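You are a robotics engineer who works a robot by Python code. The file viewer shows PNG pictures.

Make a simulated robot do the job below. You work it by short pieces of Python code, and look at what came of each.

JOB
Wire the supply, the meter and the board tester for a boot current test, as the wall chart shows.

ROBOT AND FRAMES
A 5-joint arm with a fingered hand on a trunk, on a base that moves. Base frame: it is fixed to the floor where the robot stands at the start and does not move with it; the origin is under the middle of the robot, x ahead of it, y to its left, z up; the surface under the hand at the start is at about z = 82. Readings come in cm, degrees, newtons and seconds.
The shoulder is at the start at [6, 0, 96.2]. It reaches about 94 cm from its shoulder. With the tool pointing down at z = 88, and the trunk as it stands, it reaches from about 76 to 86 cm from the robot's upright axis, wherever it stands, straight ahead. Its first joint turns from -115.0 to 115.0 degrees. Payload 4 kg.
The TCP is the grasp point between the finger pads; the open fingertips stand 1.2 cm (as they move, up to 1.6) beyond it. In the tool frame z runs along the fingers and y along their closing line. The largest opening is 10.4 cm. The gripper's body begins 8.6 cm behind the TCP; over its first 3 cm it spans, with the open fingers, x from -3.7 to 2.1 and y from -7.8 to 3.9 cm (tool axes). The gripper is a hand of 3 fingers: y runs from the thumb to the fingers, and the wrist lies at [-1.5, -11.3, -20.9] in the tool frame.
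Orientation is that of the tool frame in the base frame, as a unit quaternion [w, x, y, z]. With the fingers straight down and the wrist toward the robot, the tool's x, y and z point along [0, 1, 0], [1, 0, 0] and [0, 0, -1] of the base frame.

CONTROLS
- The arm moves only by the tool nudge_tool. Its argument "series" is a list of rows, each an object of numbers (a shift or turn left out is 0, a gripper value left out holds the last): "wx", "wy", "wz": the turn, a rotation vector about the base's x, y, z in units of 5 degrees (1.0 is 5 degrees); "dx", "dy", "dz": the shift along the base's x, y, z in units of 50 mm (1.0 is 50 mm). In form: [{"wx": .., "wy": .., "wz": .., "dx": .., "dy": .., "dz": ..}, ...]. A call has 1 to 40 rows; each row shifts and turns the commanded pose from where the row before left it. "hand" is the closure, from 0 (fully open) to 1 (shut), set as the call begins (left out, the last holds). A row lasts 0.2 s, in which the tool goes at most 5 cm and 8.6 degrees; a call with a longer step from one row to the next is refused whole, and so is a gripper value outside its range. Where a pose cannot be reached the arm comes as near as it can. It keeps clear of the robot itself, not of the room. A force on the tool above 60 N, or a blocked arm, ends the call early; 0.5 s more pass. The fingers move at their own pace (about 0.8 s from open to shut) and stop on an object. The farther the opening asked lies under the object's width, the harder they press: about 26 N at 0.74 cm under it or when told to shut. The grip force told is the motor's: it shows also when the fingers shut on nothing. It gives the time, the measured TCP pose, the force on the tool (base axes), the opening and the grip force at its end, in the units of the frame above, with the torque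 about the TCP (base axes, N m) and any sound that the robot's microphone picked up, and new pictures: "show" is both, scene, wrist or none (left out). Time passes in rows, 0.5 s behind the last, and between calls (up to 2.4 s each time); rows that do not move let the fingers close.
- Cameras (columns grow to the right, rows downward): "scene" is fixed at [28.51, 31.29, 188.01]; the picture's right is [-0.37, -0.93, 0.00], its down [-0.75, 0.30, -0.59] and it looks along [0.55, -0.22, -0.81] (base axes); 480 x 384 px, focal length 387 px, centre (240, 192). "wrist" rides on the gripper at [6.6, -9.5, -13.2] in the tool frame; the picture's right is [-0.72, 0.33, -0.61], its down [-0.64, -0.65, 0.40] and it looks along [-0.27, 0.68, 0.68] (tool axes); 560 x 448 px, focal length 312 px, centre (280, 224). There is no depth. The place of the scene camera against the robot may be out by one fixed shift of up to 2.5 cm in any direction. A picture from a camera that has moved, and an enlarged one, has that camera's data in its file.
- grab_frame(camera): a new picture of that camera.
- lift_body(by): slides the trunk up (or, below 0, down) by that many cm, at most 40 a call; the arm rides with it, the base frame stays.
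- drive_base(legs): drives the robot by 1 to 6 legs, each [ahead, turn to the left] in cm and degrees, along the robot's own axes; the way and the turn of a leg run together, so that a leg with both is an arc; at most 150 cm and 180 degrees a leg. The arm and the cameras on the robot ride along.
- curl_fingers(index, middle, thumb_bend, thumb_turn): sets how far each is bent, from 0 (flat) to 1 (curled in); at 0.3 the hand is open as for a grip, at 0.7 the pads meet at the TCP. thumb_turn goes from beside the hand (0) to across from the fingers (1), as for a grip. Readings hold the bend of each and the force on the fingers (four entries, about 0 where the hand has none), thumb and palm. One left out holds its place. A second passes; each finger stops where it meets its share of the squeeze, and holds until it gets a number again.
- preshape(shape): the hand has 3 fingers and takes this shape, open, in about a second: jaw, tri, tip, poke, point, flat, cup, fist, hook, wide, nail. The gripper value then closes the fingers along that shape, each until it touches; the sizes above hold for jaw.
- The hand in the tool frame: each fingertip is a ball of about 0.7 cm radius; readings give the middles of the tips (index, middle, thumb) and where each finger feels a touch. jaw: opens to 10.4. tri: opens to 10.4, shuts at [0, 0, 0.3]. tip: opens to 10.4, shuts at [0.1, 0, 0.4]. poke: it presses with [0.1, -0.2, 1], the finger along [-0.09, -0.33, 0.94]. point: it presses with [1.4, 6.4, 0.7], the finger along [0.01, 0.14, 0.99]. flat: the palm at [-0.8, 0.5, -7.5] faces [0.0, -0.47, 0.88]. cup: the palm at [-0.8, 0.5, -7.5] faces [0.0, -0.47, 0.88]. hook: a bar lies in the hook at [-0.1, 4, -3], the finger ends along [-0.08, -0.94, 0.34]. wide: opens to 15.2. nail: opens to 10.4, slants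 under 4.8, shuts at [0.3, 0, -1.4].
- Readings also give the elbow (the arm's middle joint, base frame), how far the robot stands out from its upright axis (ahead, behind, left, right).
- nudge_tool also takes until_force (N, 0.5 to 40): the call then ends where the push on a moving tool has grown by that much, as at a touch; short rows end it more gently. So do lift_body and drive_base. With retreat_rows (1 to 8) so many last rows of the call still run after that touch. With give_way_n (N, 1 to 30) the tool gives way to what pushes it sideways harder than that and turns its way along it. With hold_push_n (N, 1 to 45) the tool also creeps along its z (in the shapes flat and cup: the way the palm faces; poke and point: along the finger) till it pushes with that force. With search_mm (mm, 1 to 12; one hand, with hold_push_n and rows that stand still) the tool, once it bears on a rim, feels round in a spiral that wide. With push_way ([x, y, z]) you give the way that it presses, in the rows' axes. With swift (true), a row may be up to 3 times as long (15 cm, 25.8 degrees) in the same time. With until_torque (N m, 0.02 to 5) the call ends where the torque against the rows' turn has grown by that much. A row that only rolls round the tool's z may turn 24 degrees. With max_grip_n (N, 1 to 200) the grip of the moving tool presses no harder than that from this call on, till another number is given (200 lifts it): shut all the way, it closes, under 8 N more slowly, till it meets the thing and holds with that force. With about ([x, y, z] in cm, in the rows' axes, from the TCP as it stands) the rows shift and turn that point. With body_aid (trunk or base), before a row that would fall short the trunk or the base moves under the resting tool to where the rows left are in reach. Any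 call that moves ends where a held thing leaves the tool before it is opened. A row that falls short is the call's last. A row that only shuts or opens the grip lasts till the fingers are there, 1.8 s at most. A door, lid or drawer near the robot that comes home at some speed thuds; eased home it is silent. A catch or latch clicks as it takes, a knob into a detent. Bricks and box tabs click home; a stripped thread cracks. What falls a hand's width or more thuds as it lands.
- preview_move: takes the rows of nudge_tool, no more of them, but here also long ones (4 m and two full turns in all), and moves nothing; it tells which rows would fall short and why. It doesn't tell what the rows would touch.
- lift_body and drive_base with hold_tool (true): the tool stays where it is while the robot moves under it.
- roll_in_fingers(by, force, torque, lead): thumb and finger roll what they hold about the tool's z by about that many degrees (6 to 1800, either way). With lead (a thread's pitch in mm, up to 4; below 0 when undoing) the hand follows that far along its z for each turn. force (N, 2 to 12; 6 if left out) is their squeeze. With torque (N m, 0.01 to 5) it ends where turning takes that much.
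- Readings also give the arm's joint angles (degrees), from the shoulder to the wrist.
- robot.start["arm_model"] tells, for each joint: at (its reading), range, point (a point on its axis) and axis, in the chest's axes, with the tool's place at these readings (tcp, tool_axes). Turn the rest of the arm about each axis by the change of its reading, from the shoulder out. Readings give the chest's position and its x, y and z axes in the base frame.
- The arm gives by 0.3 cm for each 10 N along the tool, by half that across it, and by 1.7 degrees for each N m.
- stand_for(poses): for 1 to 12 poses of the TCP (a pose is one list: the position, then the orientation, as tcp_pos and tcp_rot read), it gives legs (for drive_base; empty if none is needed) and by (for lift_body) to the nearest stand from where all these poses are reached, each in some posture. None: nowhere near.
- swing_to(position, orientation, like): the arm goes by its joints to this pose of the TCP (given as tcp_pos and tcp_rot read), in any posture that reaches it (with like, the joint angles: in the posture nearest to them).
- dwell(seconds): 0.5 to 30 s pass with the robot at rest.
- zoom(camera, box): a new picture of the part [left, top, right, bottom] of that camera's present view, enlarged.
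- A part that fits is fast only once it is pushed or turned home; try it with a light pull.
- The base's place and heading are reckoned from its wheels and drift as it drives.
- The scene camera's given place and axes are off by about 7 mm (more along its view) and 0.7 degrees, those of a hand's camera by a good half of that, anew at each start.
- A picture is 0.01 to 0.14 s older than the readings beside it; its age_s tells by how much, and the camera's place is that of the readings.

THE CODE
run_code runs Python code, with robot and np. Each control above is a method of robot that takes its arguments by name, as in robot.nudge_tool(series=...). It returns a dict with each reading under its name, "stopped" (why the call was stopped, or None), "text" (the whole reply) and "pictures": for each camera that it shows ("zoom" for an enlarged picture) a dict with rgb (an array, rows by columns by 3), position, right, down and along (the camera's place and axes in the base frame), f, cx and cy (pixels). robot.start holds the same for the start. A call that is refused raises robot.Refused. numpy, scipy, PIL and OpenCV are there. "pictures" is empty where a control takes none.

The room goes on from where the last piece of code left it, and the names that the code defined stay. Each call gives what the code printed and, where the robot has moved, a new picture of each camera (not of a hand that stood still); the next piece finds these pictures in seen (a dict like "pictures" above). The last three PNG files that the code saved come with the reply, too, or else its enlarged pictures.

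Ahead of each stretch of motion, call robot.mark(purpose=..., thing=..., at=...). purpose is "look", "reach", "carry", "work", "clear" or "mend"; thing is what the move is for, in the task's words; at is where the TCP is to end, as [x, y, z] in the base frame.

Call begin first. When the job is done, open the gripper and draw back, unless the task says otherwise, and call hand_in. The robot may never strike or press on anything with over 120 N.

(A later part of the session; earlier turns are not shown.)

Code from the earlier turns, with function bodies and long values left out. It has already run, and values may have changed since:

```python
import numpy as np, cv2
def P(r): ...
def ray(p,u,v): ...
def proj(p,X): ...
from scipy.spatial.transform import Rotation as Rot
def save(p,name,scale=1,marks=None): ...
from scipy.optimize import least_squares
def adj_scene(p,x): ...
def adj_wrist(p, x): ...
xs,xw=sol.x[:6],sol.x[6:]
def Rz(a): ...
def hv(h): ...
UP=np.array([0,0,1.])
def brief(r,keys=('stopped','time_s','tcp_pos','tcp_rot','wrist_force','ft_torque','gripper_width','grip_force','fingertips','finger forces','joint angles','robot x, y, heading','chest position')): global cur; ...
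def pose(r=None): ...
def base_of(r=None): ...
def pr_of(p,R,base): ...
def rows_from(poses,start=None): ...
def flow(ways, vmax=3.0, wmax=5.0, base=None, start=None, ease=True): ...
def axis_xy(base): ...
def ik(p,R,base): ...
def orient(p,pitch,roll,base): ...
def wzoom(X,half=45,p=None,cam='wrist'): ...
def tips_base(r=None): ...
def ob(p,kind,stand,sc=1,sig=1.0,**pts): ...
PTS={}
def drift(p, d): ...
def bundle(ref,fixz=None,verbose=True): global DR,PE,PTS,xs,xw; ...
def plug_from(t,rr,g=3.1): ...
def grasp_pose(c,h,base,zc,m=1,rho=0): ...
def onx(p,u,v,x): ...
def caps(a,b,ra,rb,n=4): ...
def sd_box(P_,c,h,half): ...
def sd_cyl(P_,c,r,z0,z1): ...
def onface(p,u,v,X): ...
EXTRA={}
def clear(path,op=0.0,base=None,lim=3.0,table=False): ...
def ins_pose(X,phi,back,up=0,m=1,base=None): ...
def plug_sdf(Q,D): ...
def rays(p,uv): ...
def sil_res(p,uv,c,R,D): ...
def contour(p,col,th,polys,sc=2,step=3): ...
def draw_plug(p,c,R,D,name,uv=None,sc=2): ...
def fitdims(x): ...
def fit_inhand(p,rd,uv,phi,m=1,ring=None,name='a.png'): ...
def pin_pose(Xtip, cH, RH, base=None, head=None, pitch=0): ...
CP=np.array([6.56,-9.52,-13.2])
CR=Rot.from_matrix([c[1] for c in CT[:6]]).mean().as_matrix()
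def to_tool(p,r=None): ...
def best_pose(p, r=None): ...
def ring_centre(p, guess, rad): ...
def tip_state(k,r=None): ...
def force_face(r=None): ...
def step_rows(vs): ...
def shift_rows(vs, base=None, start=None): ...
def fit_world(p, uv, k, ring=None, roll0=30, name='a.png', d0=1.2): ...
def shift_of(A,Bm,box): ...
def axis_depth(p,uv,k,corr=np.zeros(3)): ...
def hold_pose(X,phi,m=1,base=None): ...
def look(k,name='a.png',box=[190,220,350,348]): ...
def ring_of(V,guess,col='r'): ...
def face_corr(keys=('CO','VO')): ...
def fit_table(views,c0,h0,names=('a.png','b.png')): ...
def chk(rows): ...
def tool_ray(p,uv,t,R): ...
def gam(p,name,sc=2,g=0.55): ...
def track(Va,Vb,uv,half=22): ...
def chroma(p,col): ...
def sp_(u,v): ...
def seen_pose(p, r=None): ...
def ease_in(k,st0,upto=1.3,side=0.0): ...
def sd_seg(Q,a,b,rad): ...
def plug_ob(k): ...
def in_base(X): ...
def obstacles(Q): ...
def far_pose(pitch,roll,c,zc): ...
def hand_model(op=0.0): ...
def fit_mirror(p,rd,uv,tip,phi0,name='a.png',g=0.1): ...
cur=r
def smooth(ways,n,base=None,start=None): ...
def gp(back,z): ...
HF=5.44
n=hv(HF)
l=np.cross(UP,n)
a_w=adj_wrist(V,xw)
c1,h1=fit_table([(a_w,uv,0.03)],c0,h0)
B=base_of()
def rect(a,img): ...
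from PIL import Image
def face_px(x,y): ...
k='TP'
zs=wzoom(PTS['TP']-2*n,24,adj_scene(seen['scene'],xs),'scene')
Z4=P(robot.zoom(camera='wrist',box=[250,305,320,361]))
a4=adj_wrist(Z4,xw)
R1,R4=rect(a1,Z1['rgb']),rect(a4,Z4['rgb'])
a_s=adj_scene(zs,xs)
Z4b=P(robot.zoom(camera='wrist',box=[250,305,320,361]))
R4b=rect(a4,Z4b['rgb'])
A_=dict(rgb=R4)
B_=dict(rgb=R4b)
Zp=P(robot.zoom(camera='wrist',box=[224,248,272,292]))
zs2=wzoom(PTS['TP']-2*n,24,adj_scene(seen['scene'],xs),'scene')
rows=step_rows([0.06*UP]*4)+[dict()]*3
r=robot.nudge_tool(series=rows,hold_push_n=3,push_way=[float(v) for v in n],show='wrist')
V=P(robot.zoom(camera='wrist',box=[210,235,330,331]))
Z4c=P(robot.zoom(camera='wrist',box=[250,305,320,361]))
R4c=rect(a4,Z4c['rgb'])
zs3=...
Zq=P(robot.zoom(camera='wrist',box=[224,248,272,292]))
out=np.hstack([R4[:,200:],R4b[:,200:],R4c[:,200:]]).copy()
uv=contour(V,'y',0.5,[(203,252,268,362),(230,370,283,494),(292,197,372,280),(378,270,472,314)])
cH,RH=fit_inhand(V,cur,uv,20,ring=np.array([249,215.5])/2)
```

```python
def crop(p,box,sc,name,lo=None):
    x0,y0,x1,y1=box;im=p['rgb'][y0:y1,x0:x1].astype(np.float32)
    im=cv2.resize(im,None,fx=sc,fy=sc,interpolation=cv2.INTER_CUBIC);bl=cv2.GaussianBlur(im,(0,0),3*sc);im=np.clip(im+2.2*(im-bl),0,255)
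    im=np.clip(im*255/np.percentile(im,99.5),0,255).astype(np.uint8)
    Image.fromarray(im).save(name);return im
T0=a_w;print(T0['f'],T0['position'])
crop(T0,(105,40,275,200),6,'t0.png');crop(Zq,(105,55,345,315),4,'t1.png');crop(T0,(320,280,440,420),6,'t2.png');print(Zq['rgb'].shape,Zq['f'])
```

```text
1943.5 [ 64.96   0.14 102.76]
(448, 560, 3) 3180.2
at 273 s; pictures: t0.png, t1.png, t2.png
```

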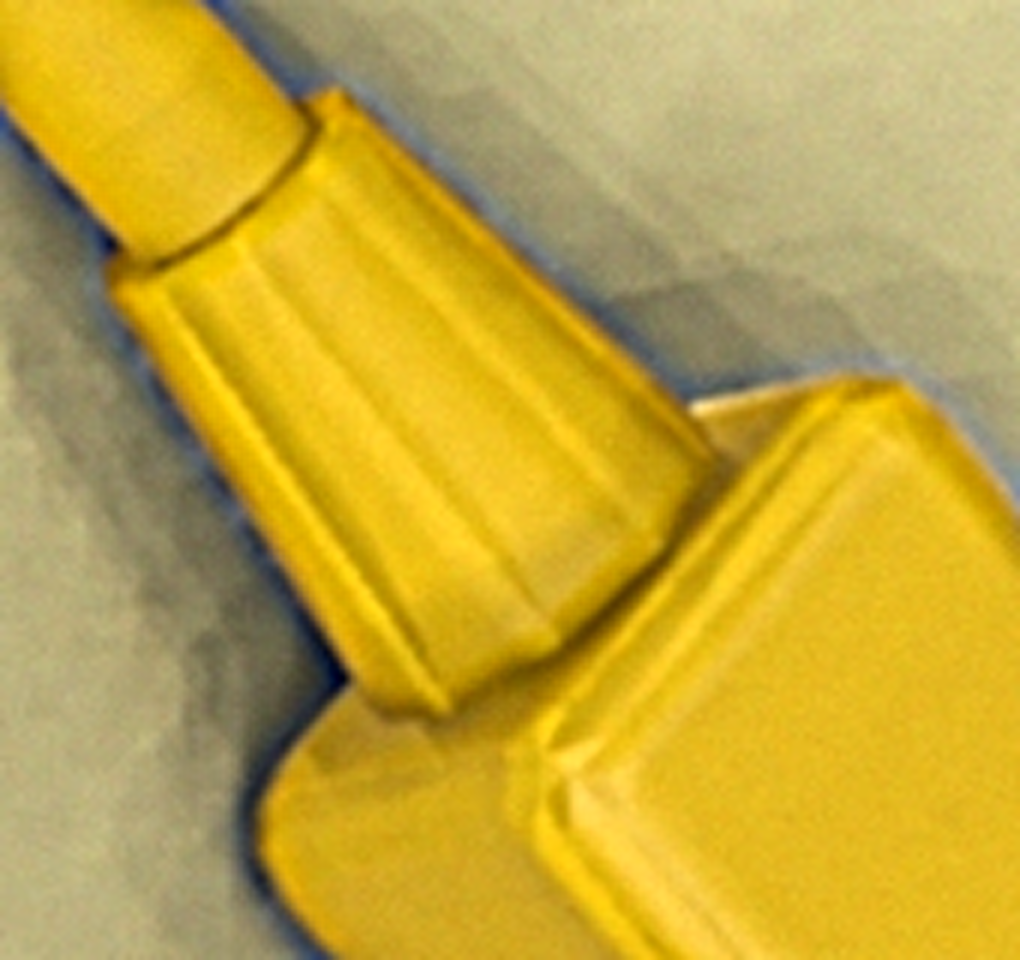

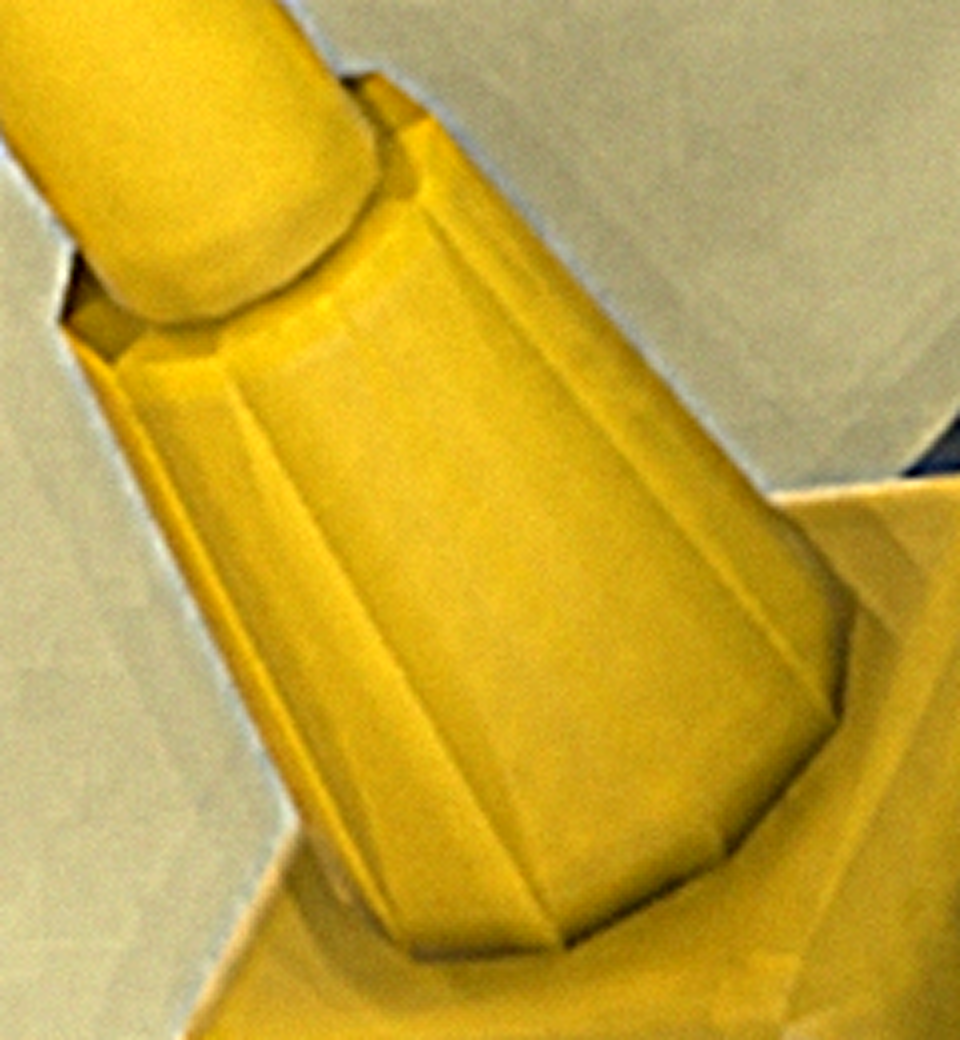

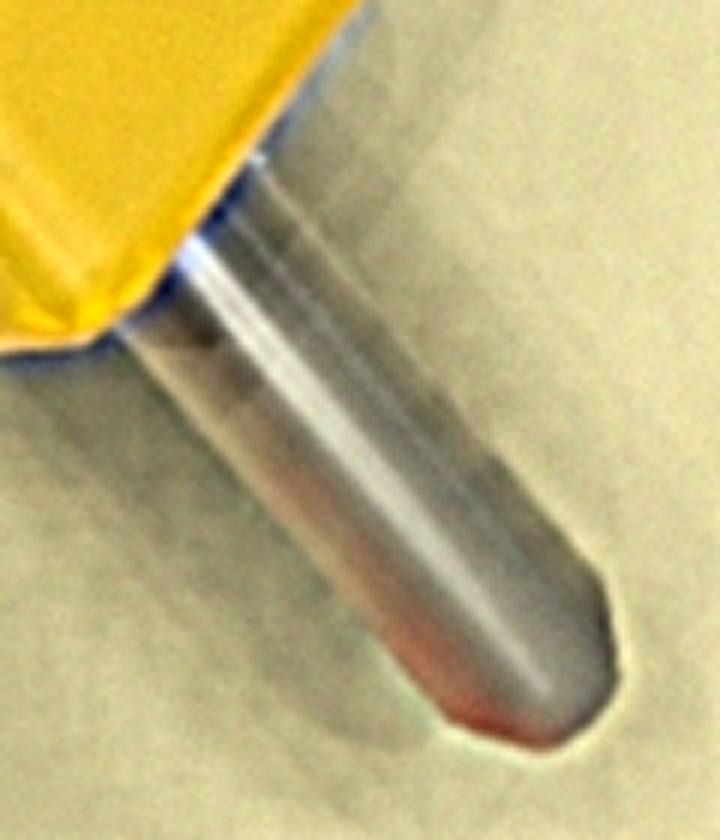

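```python
def px(o,sc,pts): return np.array(pts,float)/sc+np.array(o)
E0=px((105,40),6,[(108,295),(160,287),(240,243),(315,172),(350,105)]);B0=px((105,40),6,[(378,712),(450,716),(560,655),(665,553),(718,462)]);Tp0=px((320,280),6,[(581,710)])[0]
E1=px((105,55),4,[(62,322),(113,368),(217,362),(328,300),(416,202),(432,120),(380,70)]);B1=px((105,55),4,[(408,955),(563,948),(727,855),(840,716),(853,600)])
def frame(hd,pt,ro): return Rz(hd)@Rot.from_euler('y',-pt,degrees=True).as_matrix()@Rot.from_euler('x',ro,degrees=True).as_matrix()
def poly(c,F,x,rad,idx,sg): a=np.radians(36*sg*np.array(idx));return c+F[:,0]*x+rad*(np.outer(np.sin(a),F[:,1])+np.outer(np.cos(a),F[:,2]))
def pr_(p,X): return np.array([proj(p,x) for x in X])
aq=adj_wrist(Zq,xw)
def resid(x,sg,show=False):
    L,rb,re,D=x[:4];c0_,F0=x[4:7],frame(*x[7:10]);c1_,F1=x[10:13],frame(*x[13:16])
    parts=[(pr_(T0,poly(c0_,F0,-L,re,range(-2,3),sg))-E0).ravel()/0.8,(pr_(T0,poly(c0_,F0,0,rb,range(-2,3),sg))-B0).ravel()/0.7,(proj(T0,c0_+D*F0[:,0])-Tp0)/0.7,
      (pr_(aq,poly(c1_,F1,-L,re,range(-3,4),sg))-E1).ravel()/0.8,(pr_(aq,poly(c1_,F1,0,rb,range(-2,3),sg))-B1).ravel()/0.8,[(c0_[2]-82.42)/0.05,x[8]/0.3]]
    if show: print([np.round(p_,1) for p_ in parts])
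    return np.concatenate(parts)
t,R=best_pose(V);best=None
for sg in (1,-1):
    x0=np.r_[1.0,0.42,0.26,4.4,c1-1.38*hv(h1),h1,0,20,t+R@(cH-1.38*RH[:,0]),HF,0,10]
    s_=least_squares(resid,x0,args=(sg,),loss='soft_l1',x_scale=[.1]*7+[2]*3+[.1]*3+[2]*3,diff_step=1e-6)
    if best is None or s_.cost<best[0].cost: best=(s_,sg)
s_,sg=best;x=s_.x;print(sg,x,'rms',np.sqrt(np.mean(s_.fun**2)));resid(x,sg,True)
C=np.linalg.inv(s_.jac.T@s_.jac);print(np.sqrt(np.diag(C)))
a4c=adj_wrist(Z4c,xw)
sock_px=proj(a4,PTS['TP']+0.14*l-0.55*UP)
def off(x):
    tip=x[10:13]+x[3]*frame(*x[13:16])[:,0];o,d=ray(a4c,*sock_px);S_=o+d*((tip-o)@n)/(d@n);return np.r_[(S_-tip)@l,(S_-tip)[2],(tip-PTS['TP'])@n]
sm=np.array([off(xx) for xx in np.random.multivariate_normal(x,C,200)]);print('socket from tip: left, up; tip depth',off(x),sm.std(0))
```

```text
1 [   0.99    0.4     0.28    4.39   73.94   -9.19   82.42 -101.24   -0.2    37.9    94.25   17.32   86.28    4.04   -6.07   -2.53] rms 0.9486840643002442
[array([ 0.7, -0.2, -0.3, -0.5, -1.3, -0.9, -1.6,  0.4,  0.1,  2.3]), array([ 0.8,  2.8,  0.3, -0.6, -0.1, -1.8, -0.4, -0.2,  0.9,  0.9]), array([-0.1,  0. ]), array([-0.4,  0.3, -0.3,  0.8, -0.1, -0.4,  1.7, -1.1,  0. ,  0.4,  0.3, -0.6, -0.2,  1. ]), array([ 0.5,  0.3, -1. , -0.6, -0.6,  0. , -0.3,  1. ,  1.5, -2.2]), array([ 0. , -0.7])]
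[0.01 0.   0.   0.02 0.02 0.02 0.05 0.23 0.39 1.22 0.08 0.02 0.14 0.24 0.8  0.57]
socket from tip: left, up; tip depth [ 0.25  0.24 -0.07] [0.02 0.07 0.08]
at 273 s; pictures: none, as the robot has not moved
```

```python
def cam_pose(p):
    C=np.stack([p['right'],p['down'],p['along']],1);u,_,v=np.linalg.svd(C@CR.T);R2=u@v;return np.array(p['position'])-R2@CP,R2
def set_inhand(p,c_rear,F):
    t2,R2=cam_pose(p);a=R2.T@F[:,0];y=np.array([0,1.,0]);y-=a*(a@y);y/=np.linalg.norm(y)
    return R2.T@(c_rear+1.4*F[:,0]-t2),np.stack([a,y,np.cross(a,y)],1)
XV=x.copy();F1=frame(*x[13:16]);cH,RH=set_inhand(Zq,x[10:13],F1);print(cH,RH[:,0],np.degrees(np.arcsin(RH[2,0])))
st=cam_pose(Zq);tip=x[10:13]+4.4*F1[:,0];Sx=tip+0.27*l+0.25*UP;print(Sx,PTS['TP'])
goal=pin_pose(Sx-0.5*n,cH,RH)
first=[(st[0]-0.2*n,st[1]),(st[0]-0.42*n,st[1])]
path=first+flow([goal],vmax=0.25,wmax=1.6,start=first[-1])
rows=rows_from(path,st);chk(rows);print(clear(path+[pin_pose(Sx+1.9*n,cH,RH)],table=True),ik(*goal,B))
print([np.round((p+R@(cH+3*RH[:,0])-Sx)@np.stack([n,l,UP],1),2) for p,R in path])
robot.mark(purpose='mend',thing='level the yellow pin and line it up with tester PLUS',at=goal[0].round(1).tolist())
r=robot.nudge_tool(series=rows,show='wrist');brief(r);print(force_face())
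Zq2=P(robot.zoom(camera='wrist',box=[224,248,272,292]));crop(Zq2,(105,55,345,315),4,'t1.png')
Z4d=P(robot.zoom(camera='wrist',box=[250,305,320,361]));a4d=adj_wrist(Z4d,xw)
out=np.hstack([R1[:,150:],rect(a4d,Z4d['rgb'])[:,150:]]).copy()
for x0 in (0,451): cv2.drawMarker(out,(150+x0,300),(0,255,0),cv2.MARKER_CROSS,200,1)
Image.fromarray(out).save('rect.png')
zs4=wzoom(PTS['TP']-2*n,24,adj_scene(seen['scene'],xs),'scene');save(zs4,'zs.png',2)
```

```text
[-0.17  0.09  1.05] [-0.92 -0.02  0.4 ] 23.639776735967807
[98.59 17.89 86.06] [98.66 17.78 86.09]
8 rows, max step 0.22 1.26
{'meter': (1.1, 'middle', 8), 'tester': (0.6, 'thumb', 8), 'plate': (1.6, 'index', 7), 'plugTM': (2.7, 'thumb', 8)} (array([-12.65,  61.52,  82.06,  18.14, -92.52]), 0.001)
[array([-0.2 , -0.27, -0.25]), array([-0.42, -0.27, -0.25]), array([-0.43, -0.24, -0.22]), array([-0.44, -0.19, -0.18]), array([-0.45, -0.13, -0.13]), array([-0.47, -0.08, -0.08]), array([-0.49, -0.03, -0.03]), array([-0.5, -0. , -0. ])]
stopped : None
time_s : 275.4
tcp_pos : [94.6, 17.94, 86.9]
tcp_rot : [0.203, -0.118, 0.929, -0.288]
wrist_force : [-0.6, -0.7, -0.5]
ft_torque : [-0.01, 0.04, -0.01]
gripper_width : 0.4
grip_force : 26.3
fingertips : [[0.11, 0.93, 0.36], [-0.91, -0.1, -5.96], [0.07, -1.11, 0.37]]
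finger forces : [24.8, 0.1, 0.0, 0.0, 24.7, 0.0]
joint angles : [-12.7, 61.8, 0.0, 81.2, 0.0, 19.0, -92.4]
robot x, y, heading : [28.56, 1.86, 5.4]
chest position : [28.72, 1.56, 123.03]
* touch : [[0.14, 0.58, 0.38], None, [0.09, -0.64, 0.25]]
* joints allow a turn about the tool's z of : [10.0, 0.0]
[-0.66 -0.64 -0.5 ]
at 275 s; pictures: scene, wrist, t1.png, rect.png, zs.png
```

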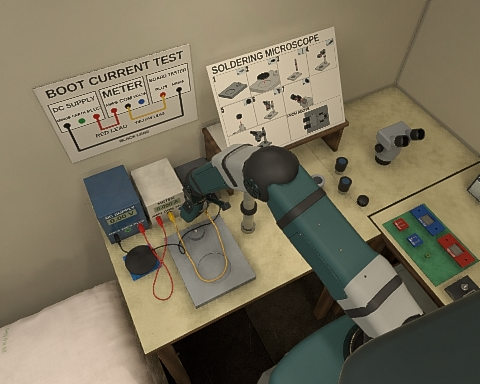

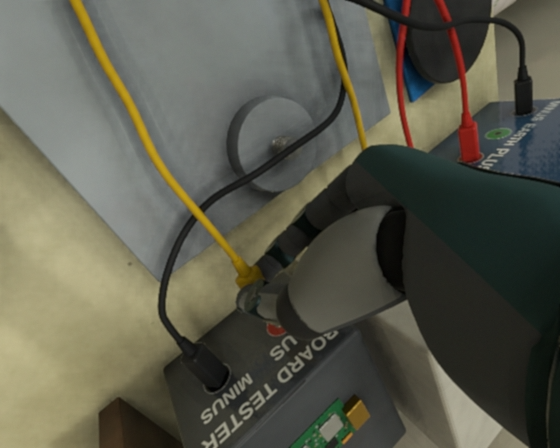

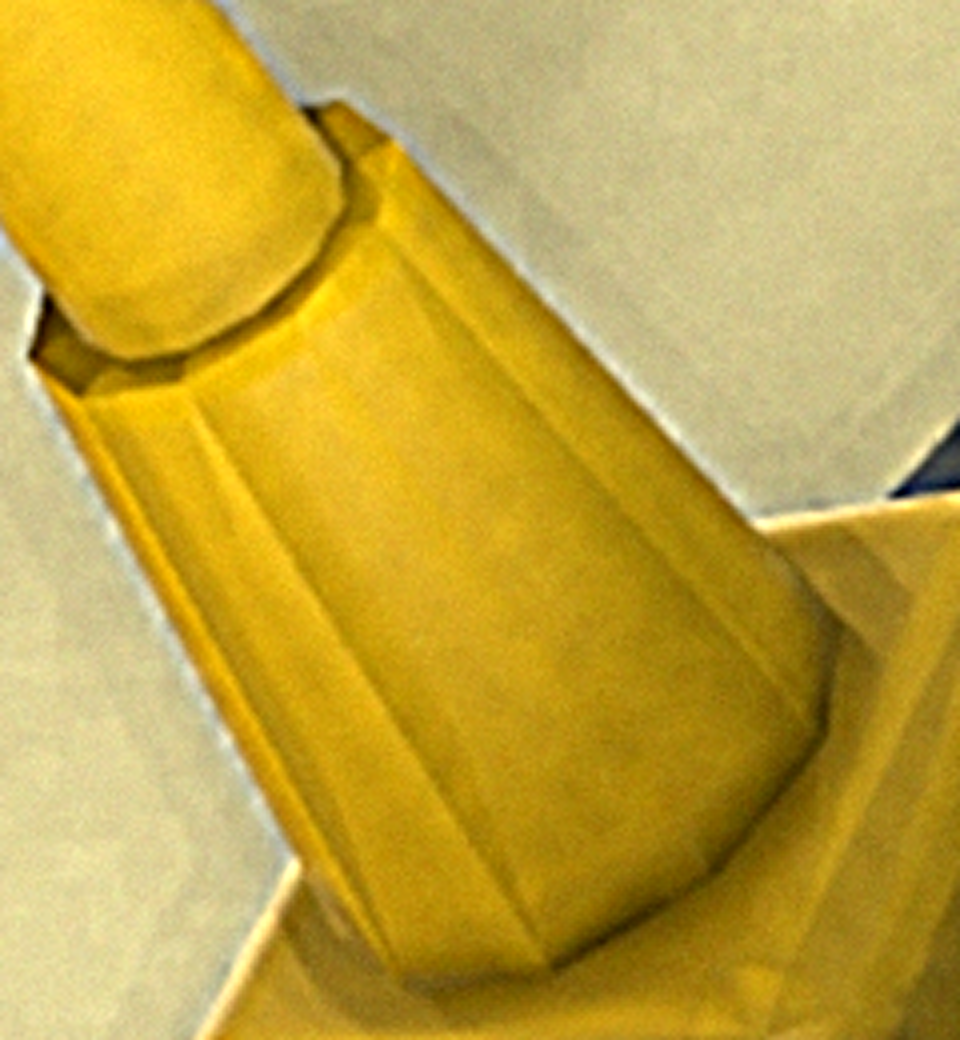

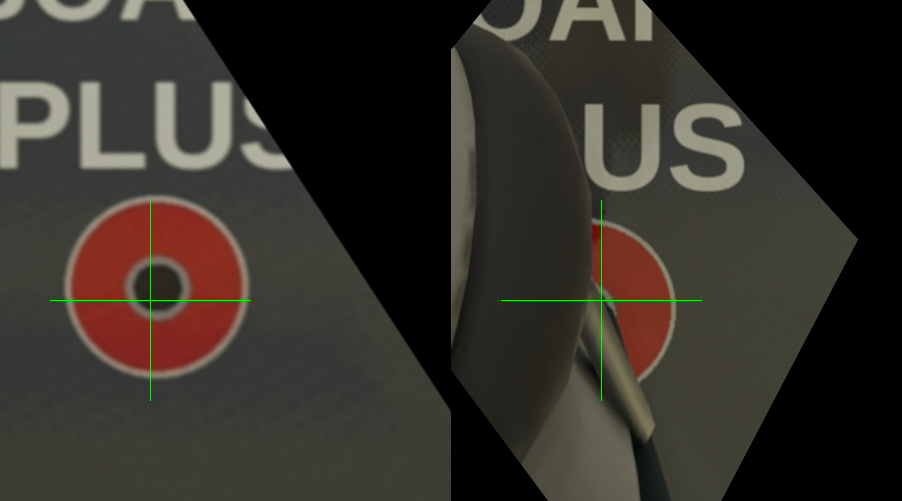

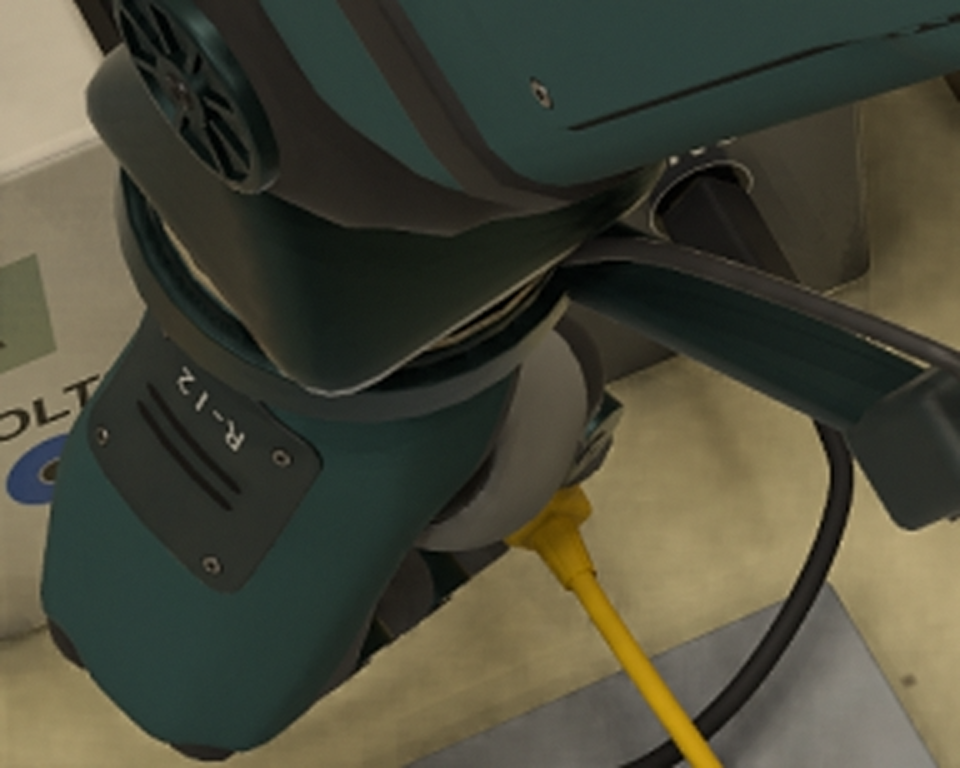

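```python
E2=px((105,55),4,[(28,357),(80,398),(184,384),(295,320),(380,222),(393,140),(342,96)]);B2_=px((105,55),4,[(403,985),(552,972),(715,873),(826,735),(838,620)])
sock2=proj(a4d,PTS['TP']+0.16*l-0.09*UP);a_s=adj_scene(zs4,xs);sb=np.array([-3.0,-1.5])/2
def res2(x):
    L,rb,re,D=0.995,0.402,0.28,4.395;r=[]
    for j,(Zi,Zs,E,Bv,sk,ring) in enumerate(((Zq,Z4c,E1,B1,sock_px,(579,550)),(Zq2,Z4d,E2,B2_,sock2,(582,580)))):
        y=x[12*j:12*j+12];c_,F=y[:3],frame(*y[3:6]);aw=adj_wrist(adj_wrist(Zi,xw),y[6:]);as_=adj_wrist(adj_wrist(Zs,xw),y[6:])
        sc=1+x[24]
        r+=[(pr_(aw,poly(c_,F,-L*sc,re*sc,range(-3,4),1))-E).ravel()/0.8,(pr_(aw,poly(c_,F,0,rb*sc,range(-2,3),1))-Bv).ravel()/0.9,(proj(as_,PTS['TP'])-sk)/2.5,
            (proj(a_s,c_-L*F[:,0])+sb-np.array(ring)/2)/1.0,y[6:9]/0.1,y[9:]/0.2]
        if j==0: r.append([((c_+D*F[:,0]-PTS['TP'])@n)/0.04])
    r.append([x[24]/0.008]);return np.concatenate(r)
x0=np.r_[XV[10:16],np.zeros(6),XV[10:13]-0.4*n-0.2*UP,HF,0,0,np.zeros(6),0]
s_=least_squares(res2,x0,loss='soft_l1',diff_step=1e-6,x_scale=([.1]*3+[2]*3+[.1]*3+[.2]*3)*2+[.01]);x=s_.x;C=np.linalg.inv(s_.jac.T@s_.jac)
M3=np.stack([n,l,UP],1)
def tips(x): return np.r_[(x[:3]+4.395*frame(*x[3:6])[:,0]-PTS['TP'])@M3,x[3]-HF,x[4],(x[12:15]+4.395*frame(*x[15:18])[:,0]-PTS['TP'])@M3,x[15]-HF,x[16]]
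print('rms',np.sqrt(np.mean(s_.fun**2)),'\ntip depth,left,up,yaw,pitch (before | now)',tips(x),'\n+-',np.array([tips(xx) for xx in np.random.multivariate_normal(x,C,300)]).std(0),x[18:])
```

```text
rms 0.7029410135394175 
tip depth,left,up,yaw,pitch (before | now) [-0.02 -0.26 -0.22 -1.41 -5.86 -0.44  0.08  0.31  1.08  1.56] 
+- [0.04 0.03 0.08 0.31 0.6  0.08 0.03 0.1  0.29 0.58] [-0.07  0.06 -0.12 -0.13 -0.05 -0.01 -0.  ]
at 275 s; pictures: none, as the robot has not moved
```

```python
y=x[12:24];aw=adj_wrist(Zq2,y[6:]);F2=frame(*y[3:6])
cH,RH=set_inhand(aw,y[:3],F2);st=cam_pose(aw);print(cH,RH[:,0]);Sx=PTS['TP']+0.07*UP+0.01*l
path=flow([pin_pose(Sx-0.3*n,cH,RH)],vmax=0.12,wmax=0.7,start=st,ease=False)+[pin_pose(Sx+d*n,cH,RH) for d in np.arange(-0.22,1.3,0.11)]
rows=rows_from(path,st);chk(rows);print(clear(path+[pin_pose(Sx+1.9*n,cH,RH)],table=True))
robot.mark(purpose='carry',thing='yellow plug into tester PLUS',at=pin_pose(Sx+1.6*n,cH,RH)[0].round(1).tolist())
r=robot.nudge_tool(series=rows,until_force=5,show='wrist');brief(r);print(tip_state(k),force_face())
V=P(robot.zoom(camera='wrist',box=[210,235,330,331]));save(V,'v.png',2)
zs5=wzoom(PTS['TP']-2*n,24,adj_scene(seen['scene'],xs),'scene');save(zs5,'zs.png',2)
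```

```text
[-0.18  0.01  0.95] [-0.93 -0.03  0.37]
17 rows, max step 0.11 0.64
{'meter': (0.8, 'middle', 17), 'tester': (0.5, 'thumb', 17), 'plate': (1.9, 'index', 1), 'plugTM': (2.6, 'thumb', 11)}
stopped : stopped in row 17: the force on the tool changed by as much as was asked; the commanded pose now lies on the row's line, as far along as the tool got
time_s : 279.4
tcp_pos : [96.04, 17.93, 86.7]
tcp_rot : [0.189, -0.115, 0.931, -0.291]
wrist_force : [-1.5, -0.3, 0.5]
ft_torque : [-0.03, 0.01, 0.06]
gripper_width : 0.4
grip_force : 25.7
fingertips : [[0.07, 0.93, 0.41], [-0.91, -0.1, -5.96], [0.07, -1.11, 0.37]]
finger forces : [24.8, 0.0, 0.0, 0.1, 25.2, 0.1]
joint angles : [-12.4, 64.5, 0.0, 75.3, 0.0, 23.8, -91.8]
robot x, y, heading : [28.56, 1.86, 5.4]
chest position : [28.71, 1.56, 123.03]
* touch : [[0.09, 0.61, 0.36], None, [0.05, -0.62, 0.35]]
* joints allow a turn about the tool's z of : [10.0, 0.0]
* stopped in row 17 : the force on the tool changed by as much as was asked; the commanded pose now lies on the row's line, as far along as the tool got
tip depth 0.92 left -0.05 up -0.06 | yaw 0.2 pitch 0.2 [-1.52 -0.16  0.5 ]
at 279 s; pictures: scene, wrist, v.png, zs.png
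```

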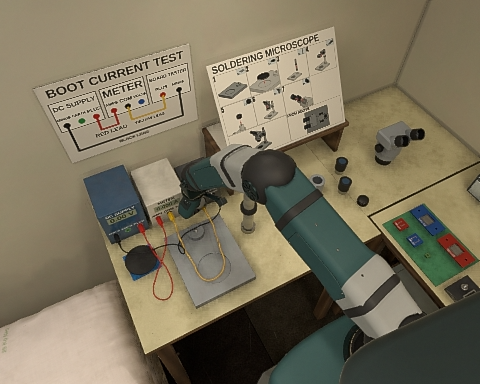

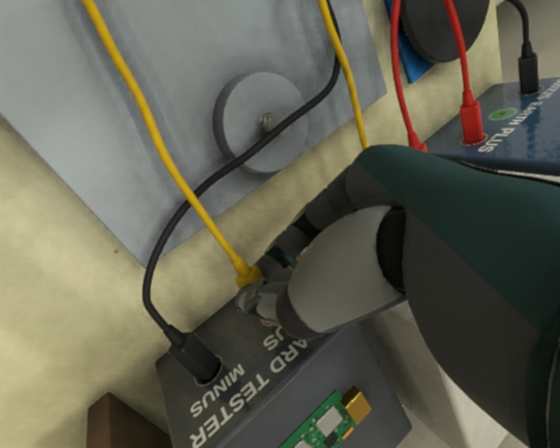

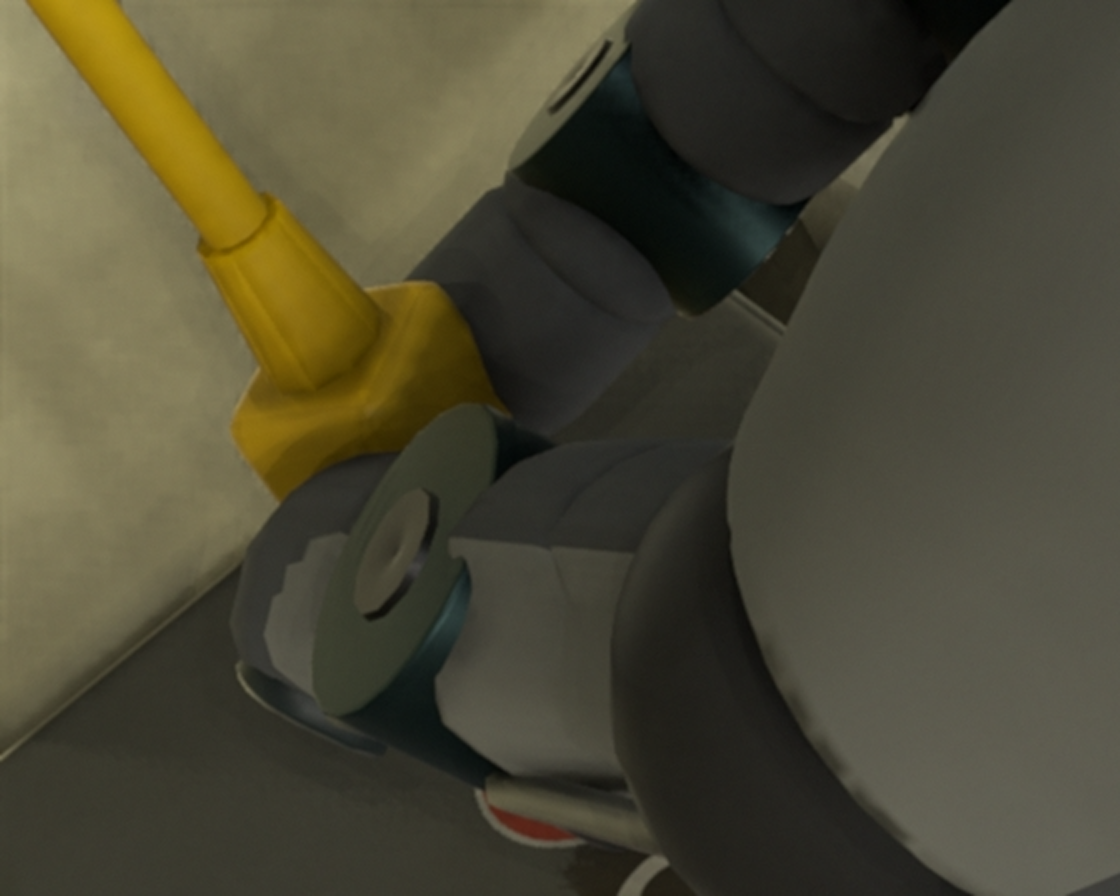

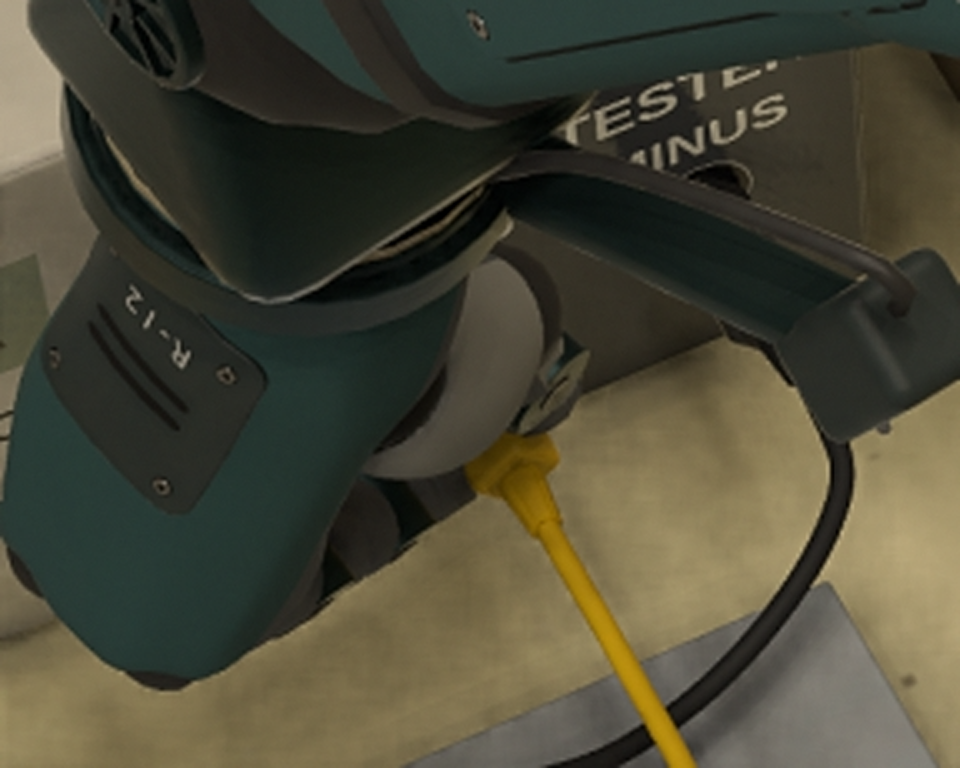

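```python
robot.mark(purpose='work',thing='press the yellow plug home in tester PLUS',at=(pose()[0]+0.7*n).round(1).tolist())
r=robot.nudge_tool(series=[dict()]*8,hold_push_n=20,push_way=[float(v) for v in n],show='both');brief(r);print(tip_state(k),force_face())
V=P(robot.zoom(camera='wrist',box=[210,235,330,331]));save(V,'v.png',2)
zs5=wzoom(PTS['TP']-2*n,24,adj_scene(seen['scene'],xs),'scene');save(zs5,'zs.png',2)
print('ring if home',proj(adj_scene(zs5,xs),PTS['TP']-3.8*n)*2+sb*2)
```

```text
stopped : None
time_s : 281.2
tcp_pos : [96.88, 18.1, 86.51]
tcp_rot : [0.184, -0.117, 0.931, -0.292]
wrist_force : [-16.5, 0.2, 2.1]
ft_torque : [-0.01, 0.1, 0.04]
gripper_width : 0.49
grip_force : 26.2
fingertips : [[0.07, 0.93, 0.41], [-0.91, -0.1, -5.96], [0.32, -1.04, 0.34]]
finger forces : [28.9, 0.0, 0.2, 0.1, 28.1, 0.0]
joint angles : [-12.2, 66.3, 0.0, 71.2, 0.0, 26.6, -92.0]
robot x, y, heading : [28.55, 1.85, 5.4]
chest position : [28.39, 1.49, 123.13]
* mean force : [-10.92, 0.67, 1.04]
* touch : [[0.05, 0.48, 0.38], None, [0.25, -0.64, 0.24]]
* joints allow a turn about the tool's z of : [10.0, 0.0]
* heard : snap
tip depth 1.77 left 0.04 up -0.29 | yaw 0.2 pitch -0.4 [-10.81   1.7    1.04]
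ring if home [526.39 488.79]
at 281 s; pictures: scene, wrist, v.png, zs.png
```

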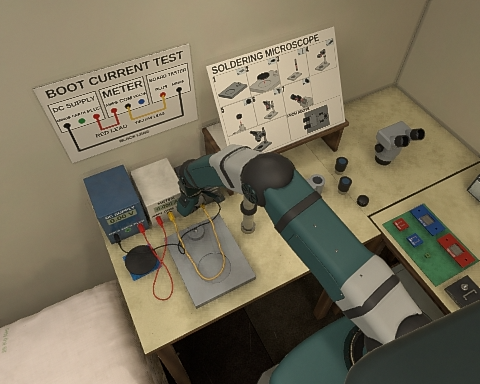

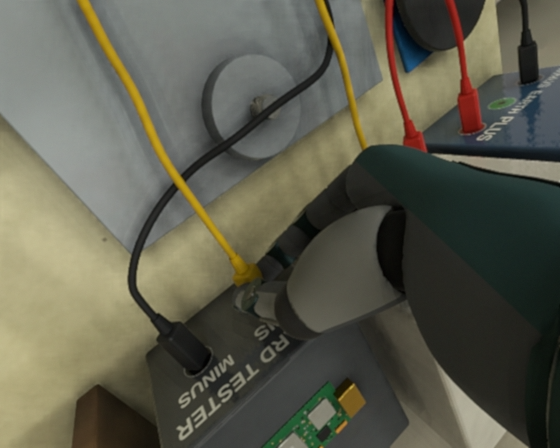

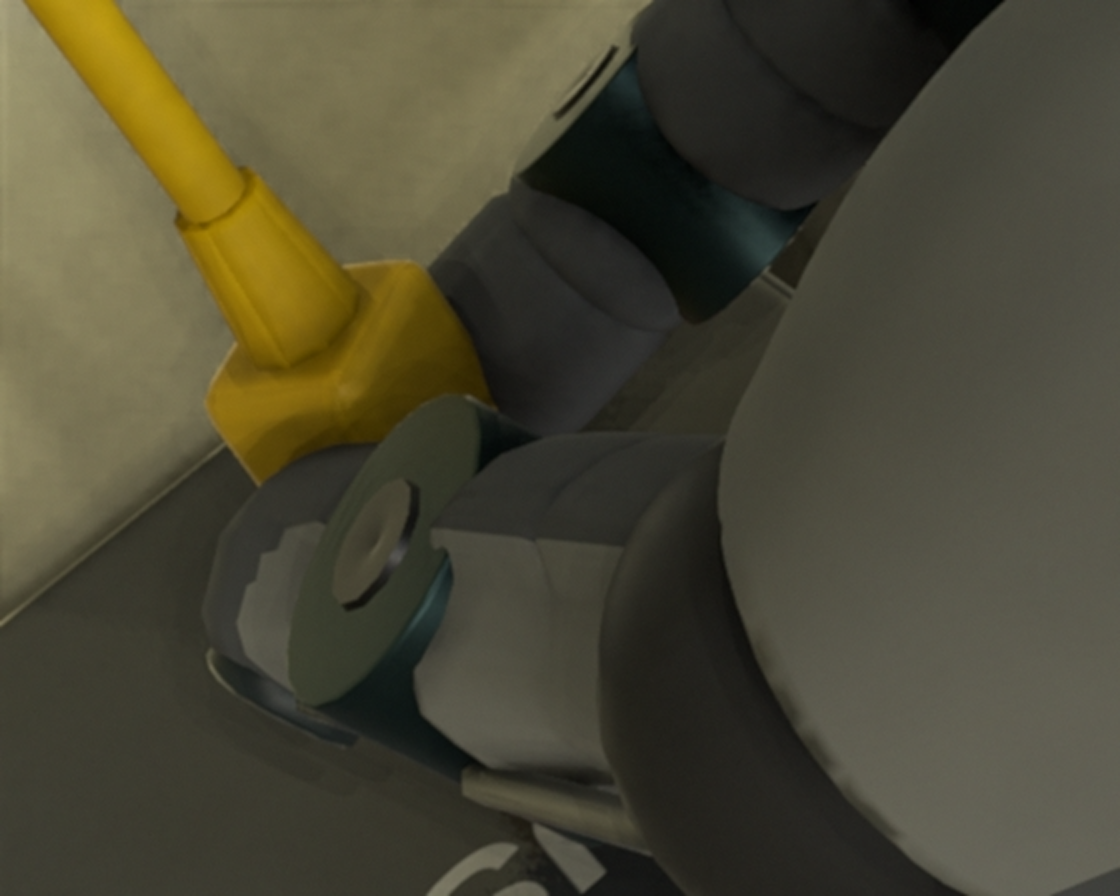

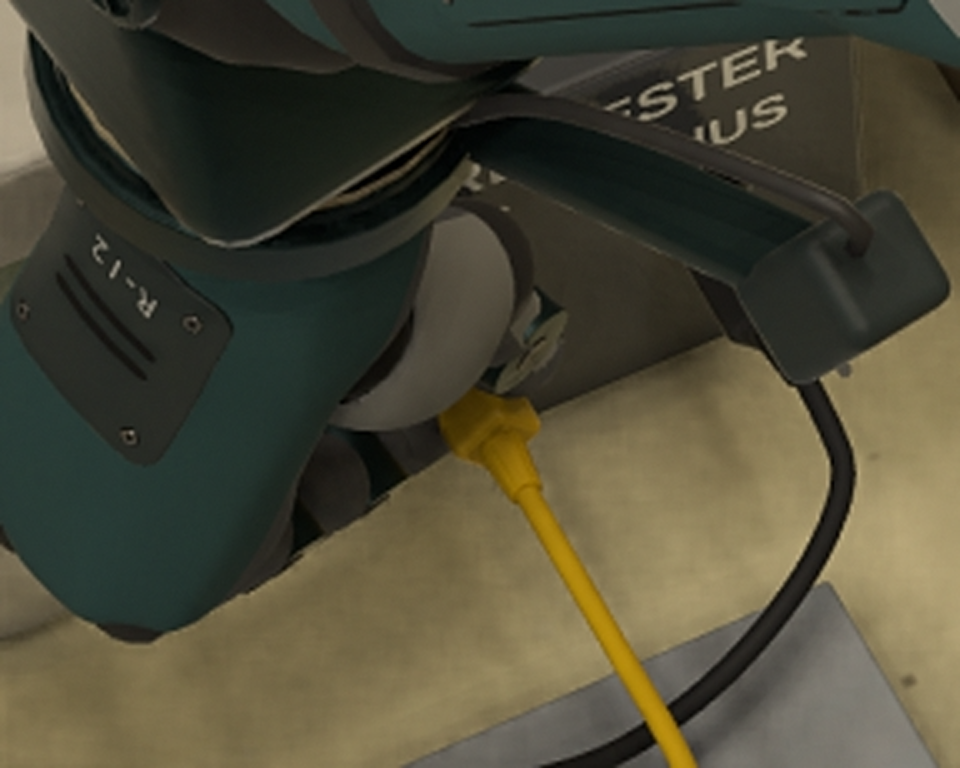

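```python
robot.mark(purpose='work',thing='light pull on the yellow plug in tester PLUS',at=(pose()[0]-0.3*n).round(1).tolist())
rows=shift_rows([-0.35*n,-0.35*n,-0.3*n,-0.18*n])+[dict(),dict()]
r=robot.nudge_tool(series=rows);brief(r);print(tip_state(k),force_face())
zs6=wzoom(PTS['TP']-2*n,24,adj_scene(seen['scene'],xs),'scene');save(zs6,'zs.png',2)
```

```text
stopped : None
time_s : 282.5
tcp_pos : [96.56, 18.07, 86.78]
tcp_rot : [0.19, -0.114, 0.931, -0.29]
wrist_force : [2.3, 0.8, 0.8]
ft_torque : [0.0, -0.02, 0.01]
gripper_width : 0.48
grip_force : 26.1
fingertips : [[0.07, 0.93, 0.41], [-0.91, -0.1, -5.96], [0.15, -1.07, 0.29]]
finger forces : [26.7, 0.0, 0.0, 0.0, 26.6, 0.0]
joint angles : [-12.2, 65.1, 0.0, 73.9, 0.0, 24.3, -91.9]
robot x, y, heading : [28.57, 1.86, 5.4]
chest position : [28.68, 1.56, 123.04]
* mean force : [2.22, 1.03, -0.09]
* touch : [[0.01, 0.51, 0.35], None, [0.21, -0.71, 0.29]]
* joints allow a turn about the tool's z of : [10.0, -10.0]
tip depth 1.45 left 0.04 up 0.02 | yaw 0.1 pitch 0.3 [ 2.31  0.81 -0.09]
at 283 s; pictures: scene, wrist, zs.png
```

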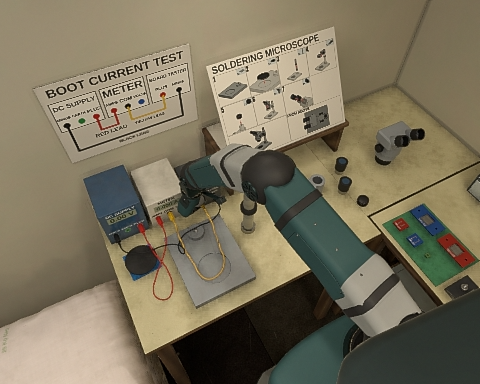

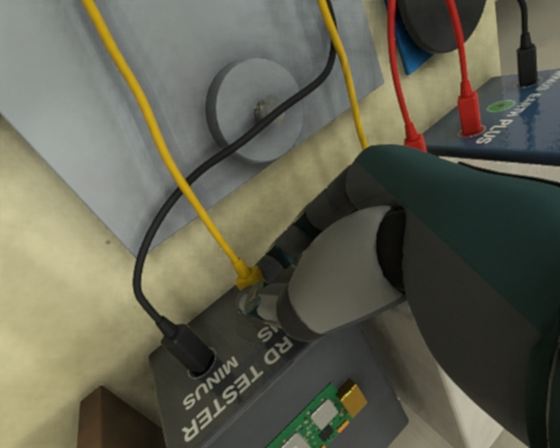

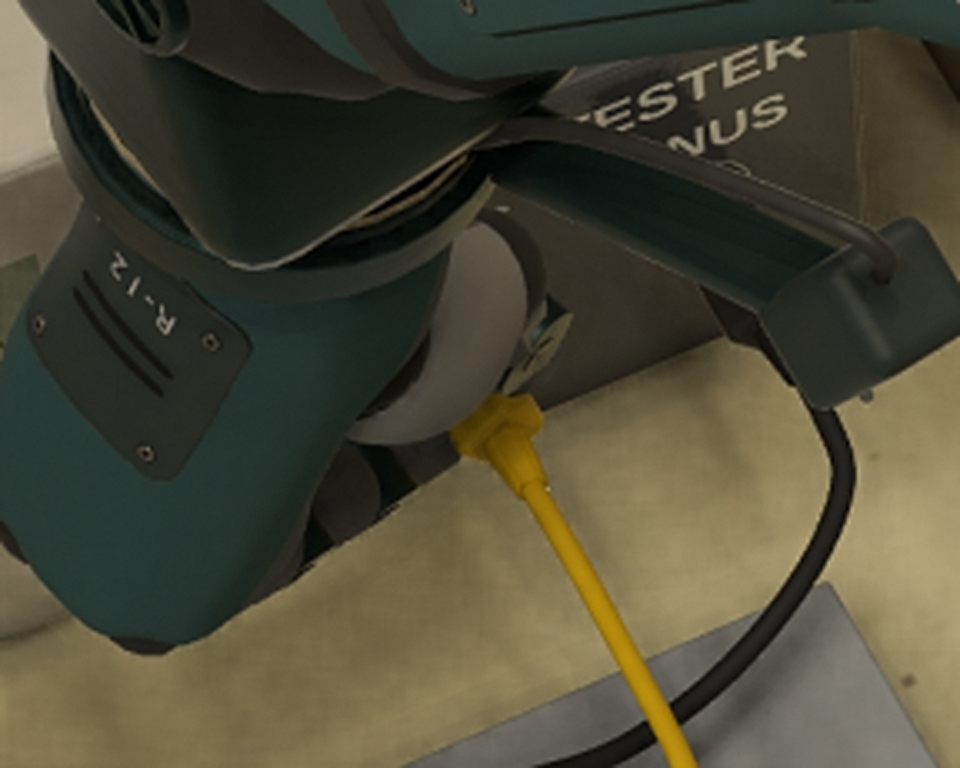

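```python
B=base_of();EXTRA['plugTP']=plug_ob('TP')
p0,R0=pose();pr0=pr_of(p0,R0,B)
ret=[(p0,R0),(p0,R0)]+[(q,orient(q,*pr0,B)) for q in [p0-3.2*f*R0[:,2]+0.8*f**3*UP for f in (0.12,0.35,0.65,1.0)]]
out=flow([((90.5,20,96),(pr0[0]-2,pr0[1]+4)),((83,19.5,103),(156,-75)),((76,18,109),(148,-55))],vmax=2.4,wmax=5,start=ret[-1],ease=False)
endp=out[-1];out=out+[endp]
A1=ret+out[:4];A2=out[4:]
print(ret[-1][0],A1[-1][0]);print(clear(A1[2:],op=0.6,table=True));print(clear(A2,op=4.8,lim=7,table=True))
chk(rows_from(A1+A2));print(robot.preview_move(series=rows_from(A1+A2))['text'])
```

```text
[95.22 19.66 90.01] [89.27 19.98 97.29]
{'meter': (1.5, 'middle', 0), 'tester': (1.1, 'thumb', 0), 'plugTM': (2.6, 'thumb', 0), 'plugTP': (0.2, 'index', 0)}
{'post': (5.4, 'thumb', 1)}
19 rows, max step 2.39 5.66
every row is in reach
fingertips at the last pose, as now bent (base frame): [[76.3, 18.6, 108.2], [74.7, 19.9, 114.4], [75.5, 16.9, 108.8]]
at 283 s; pictures: scene, wrist
```

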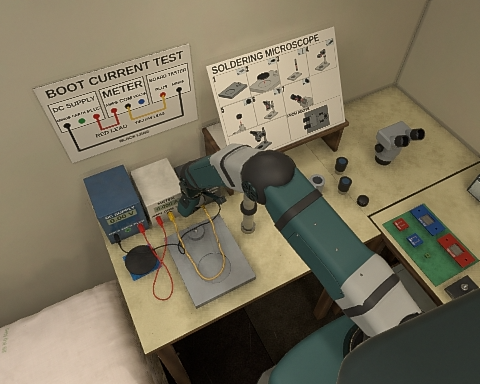

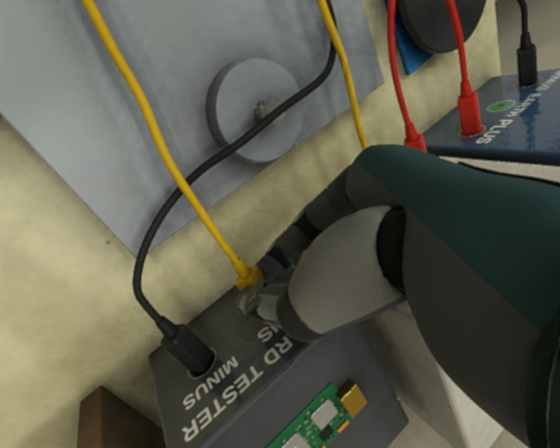

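```python
robot.mark(purpose='clear',thing='yellow plug in tester PLUS',at=endp[0].round(1).tolist())
r=robot.nudge_tool(series=rows_from(A1),hand=0.795);brief(r,('stopped','tcp_pos','wrist_force','gripper_width'))
assert r['stopped'] is None
r=robot.nudge_tool(series=rows_from(A2,A1[-1]),hand=0,show='both');brief(r)
save(r['pictures']['scene'],'s.png',2);save(r['pictures']['wrist'],'w.png',2)
zs=P(robot.zoom(camera='scene',box=[100,170,240,282]));save(zs,'zs.png',2)
```

```text
stopped : None
tcp_pos : [89.04, 20.03, 97.47]
wrist_force : [0.1, -0.6, 0.7]
gripper_width : 2.31
* joints allow a turn about the tool's z of : [0.0, -10.0]
stopped : None
time_s : 288.1
tcp_pos : [75.74, 17.86, 108.94]
tcp_rot : [0.194, 0.166, 0.95, -0.177]
wrist_force : [0.2, -0.7, -0.1]
ft_torque : [-0.01, -0.03, 0.0]
gripper_width : 9.54
grip_force : 0.2
fingertips : [[-0.04, 5.58, 0.3], [-0.71, -0.3, -4.71], [0.05, -5.89, 0.21]]
finger forces : [0.1, 0.0, 0.0, 0.0, 0.1, 0.1]
joint angles : [-18.2, 9.6, 0.0, 131.5, 0.0, 7.3, -54.9]
robot x, y, heading : [28.56, 1.86, 5.4]
chest position : [28.47, 1.44, 123.08]
* joints allow a turn about the tool's z of : [0.0, 0.0]
at 290 s; pictures: scene, wrist, s.png, w.png, zs.png
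```

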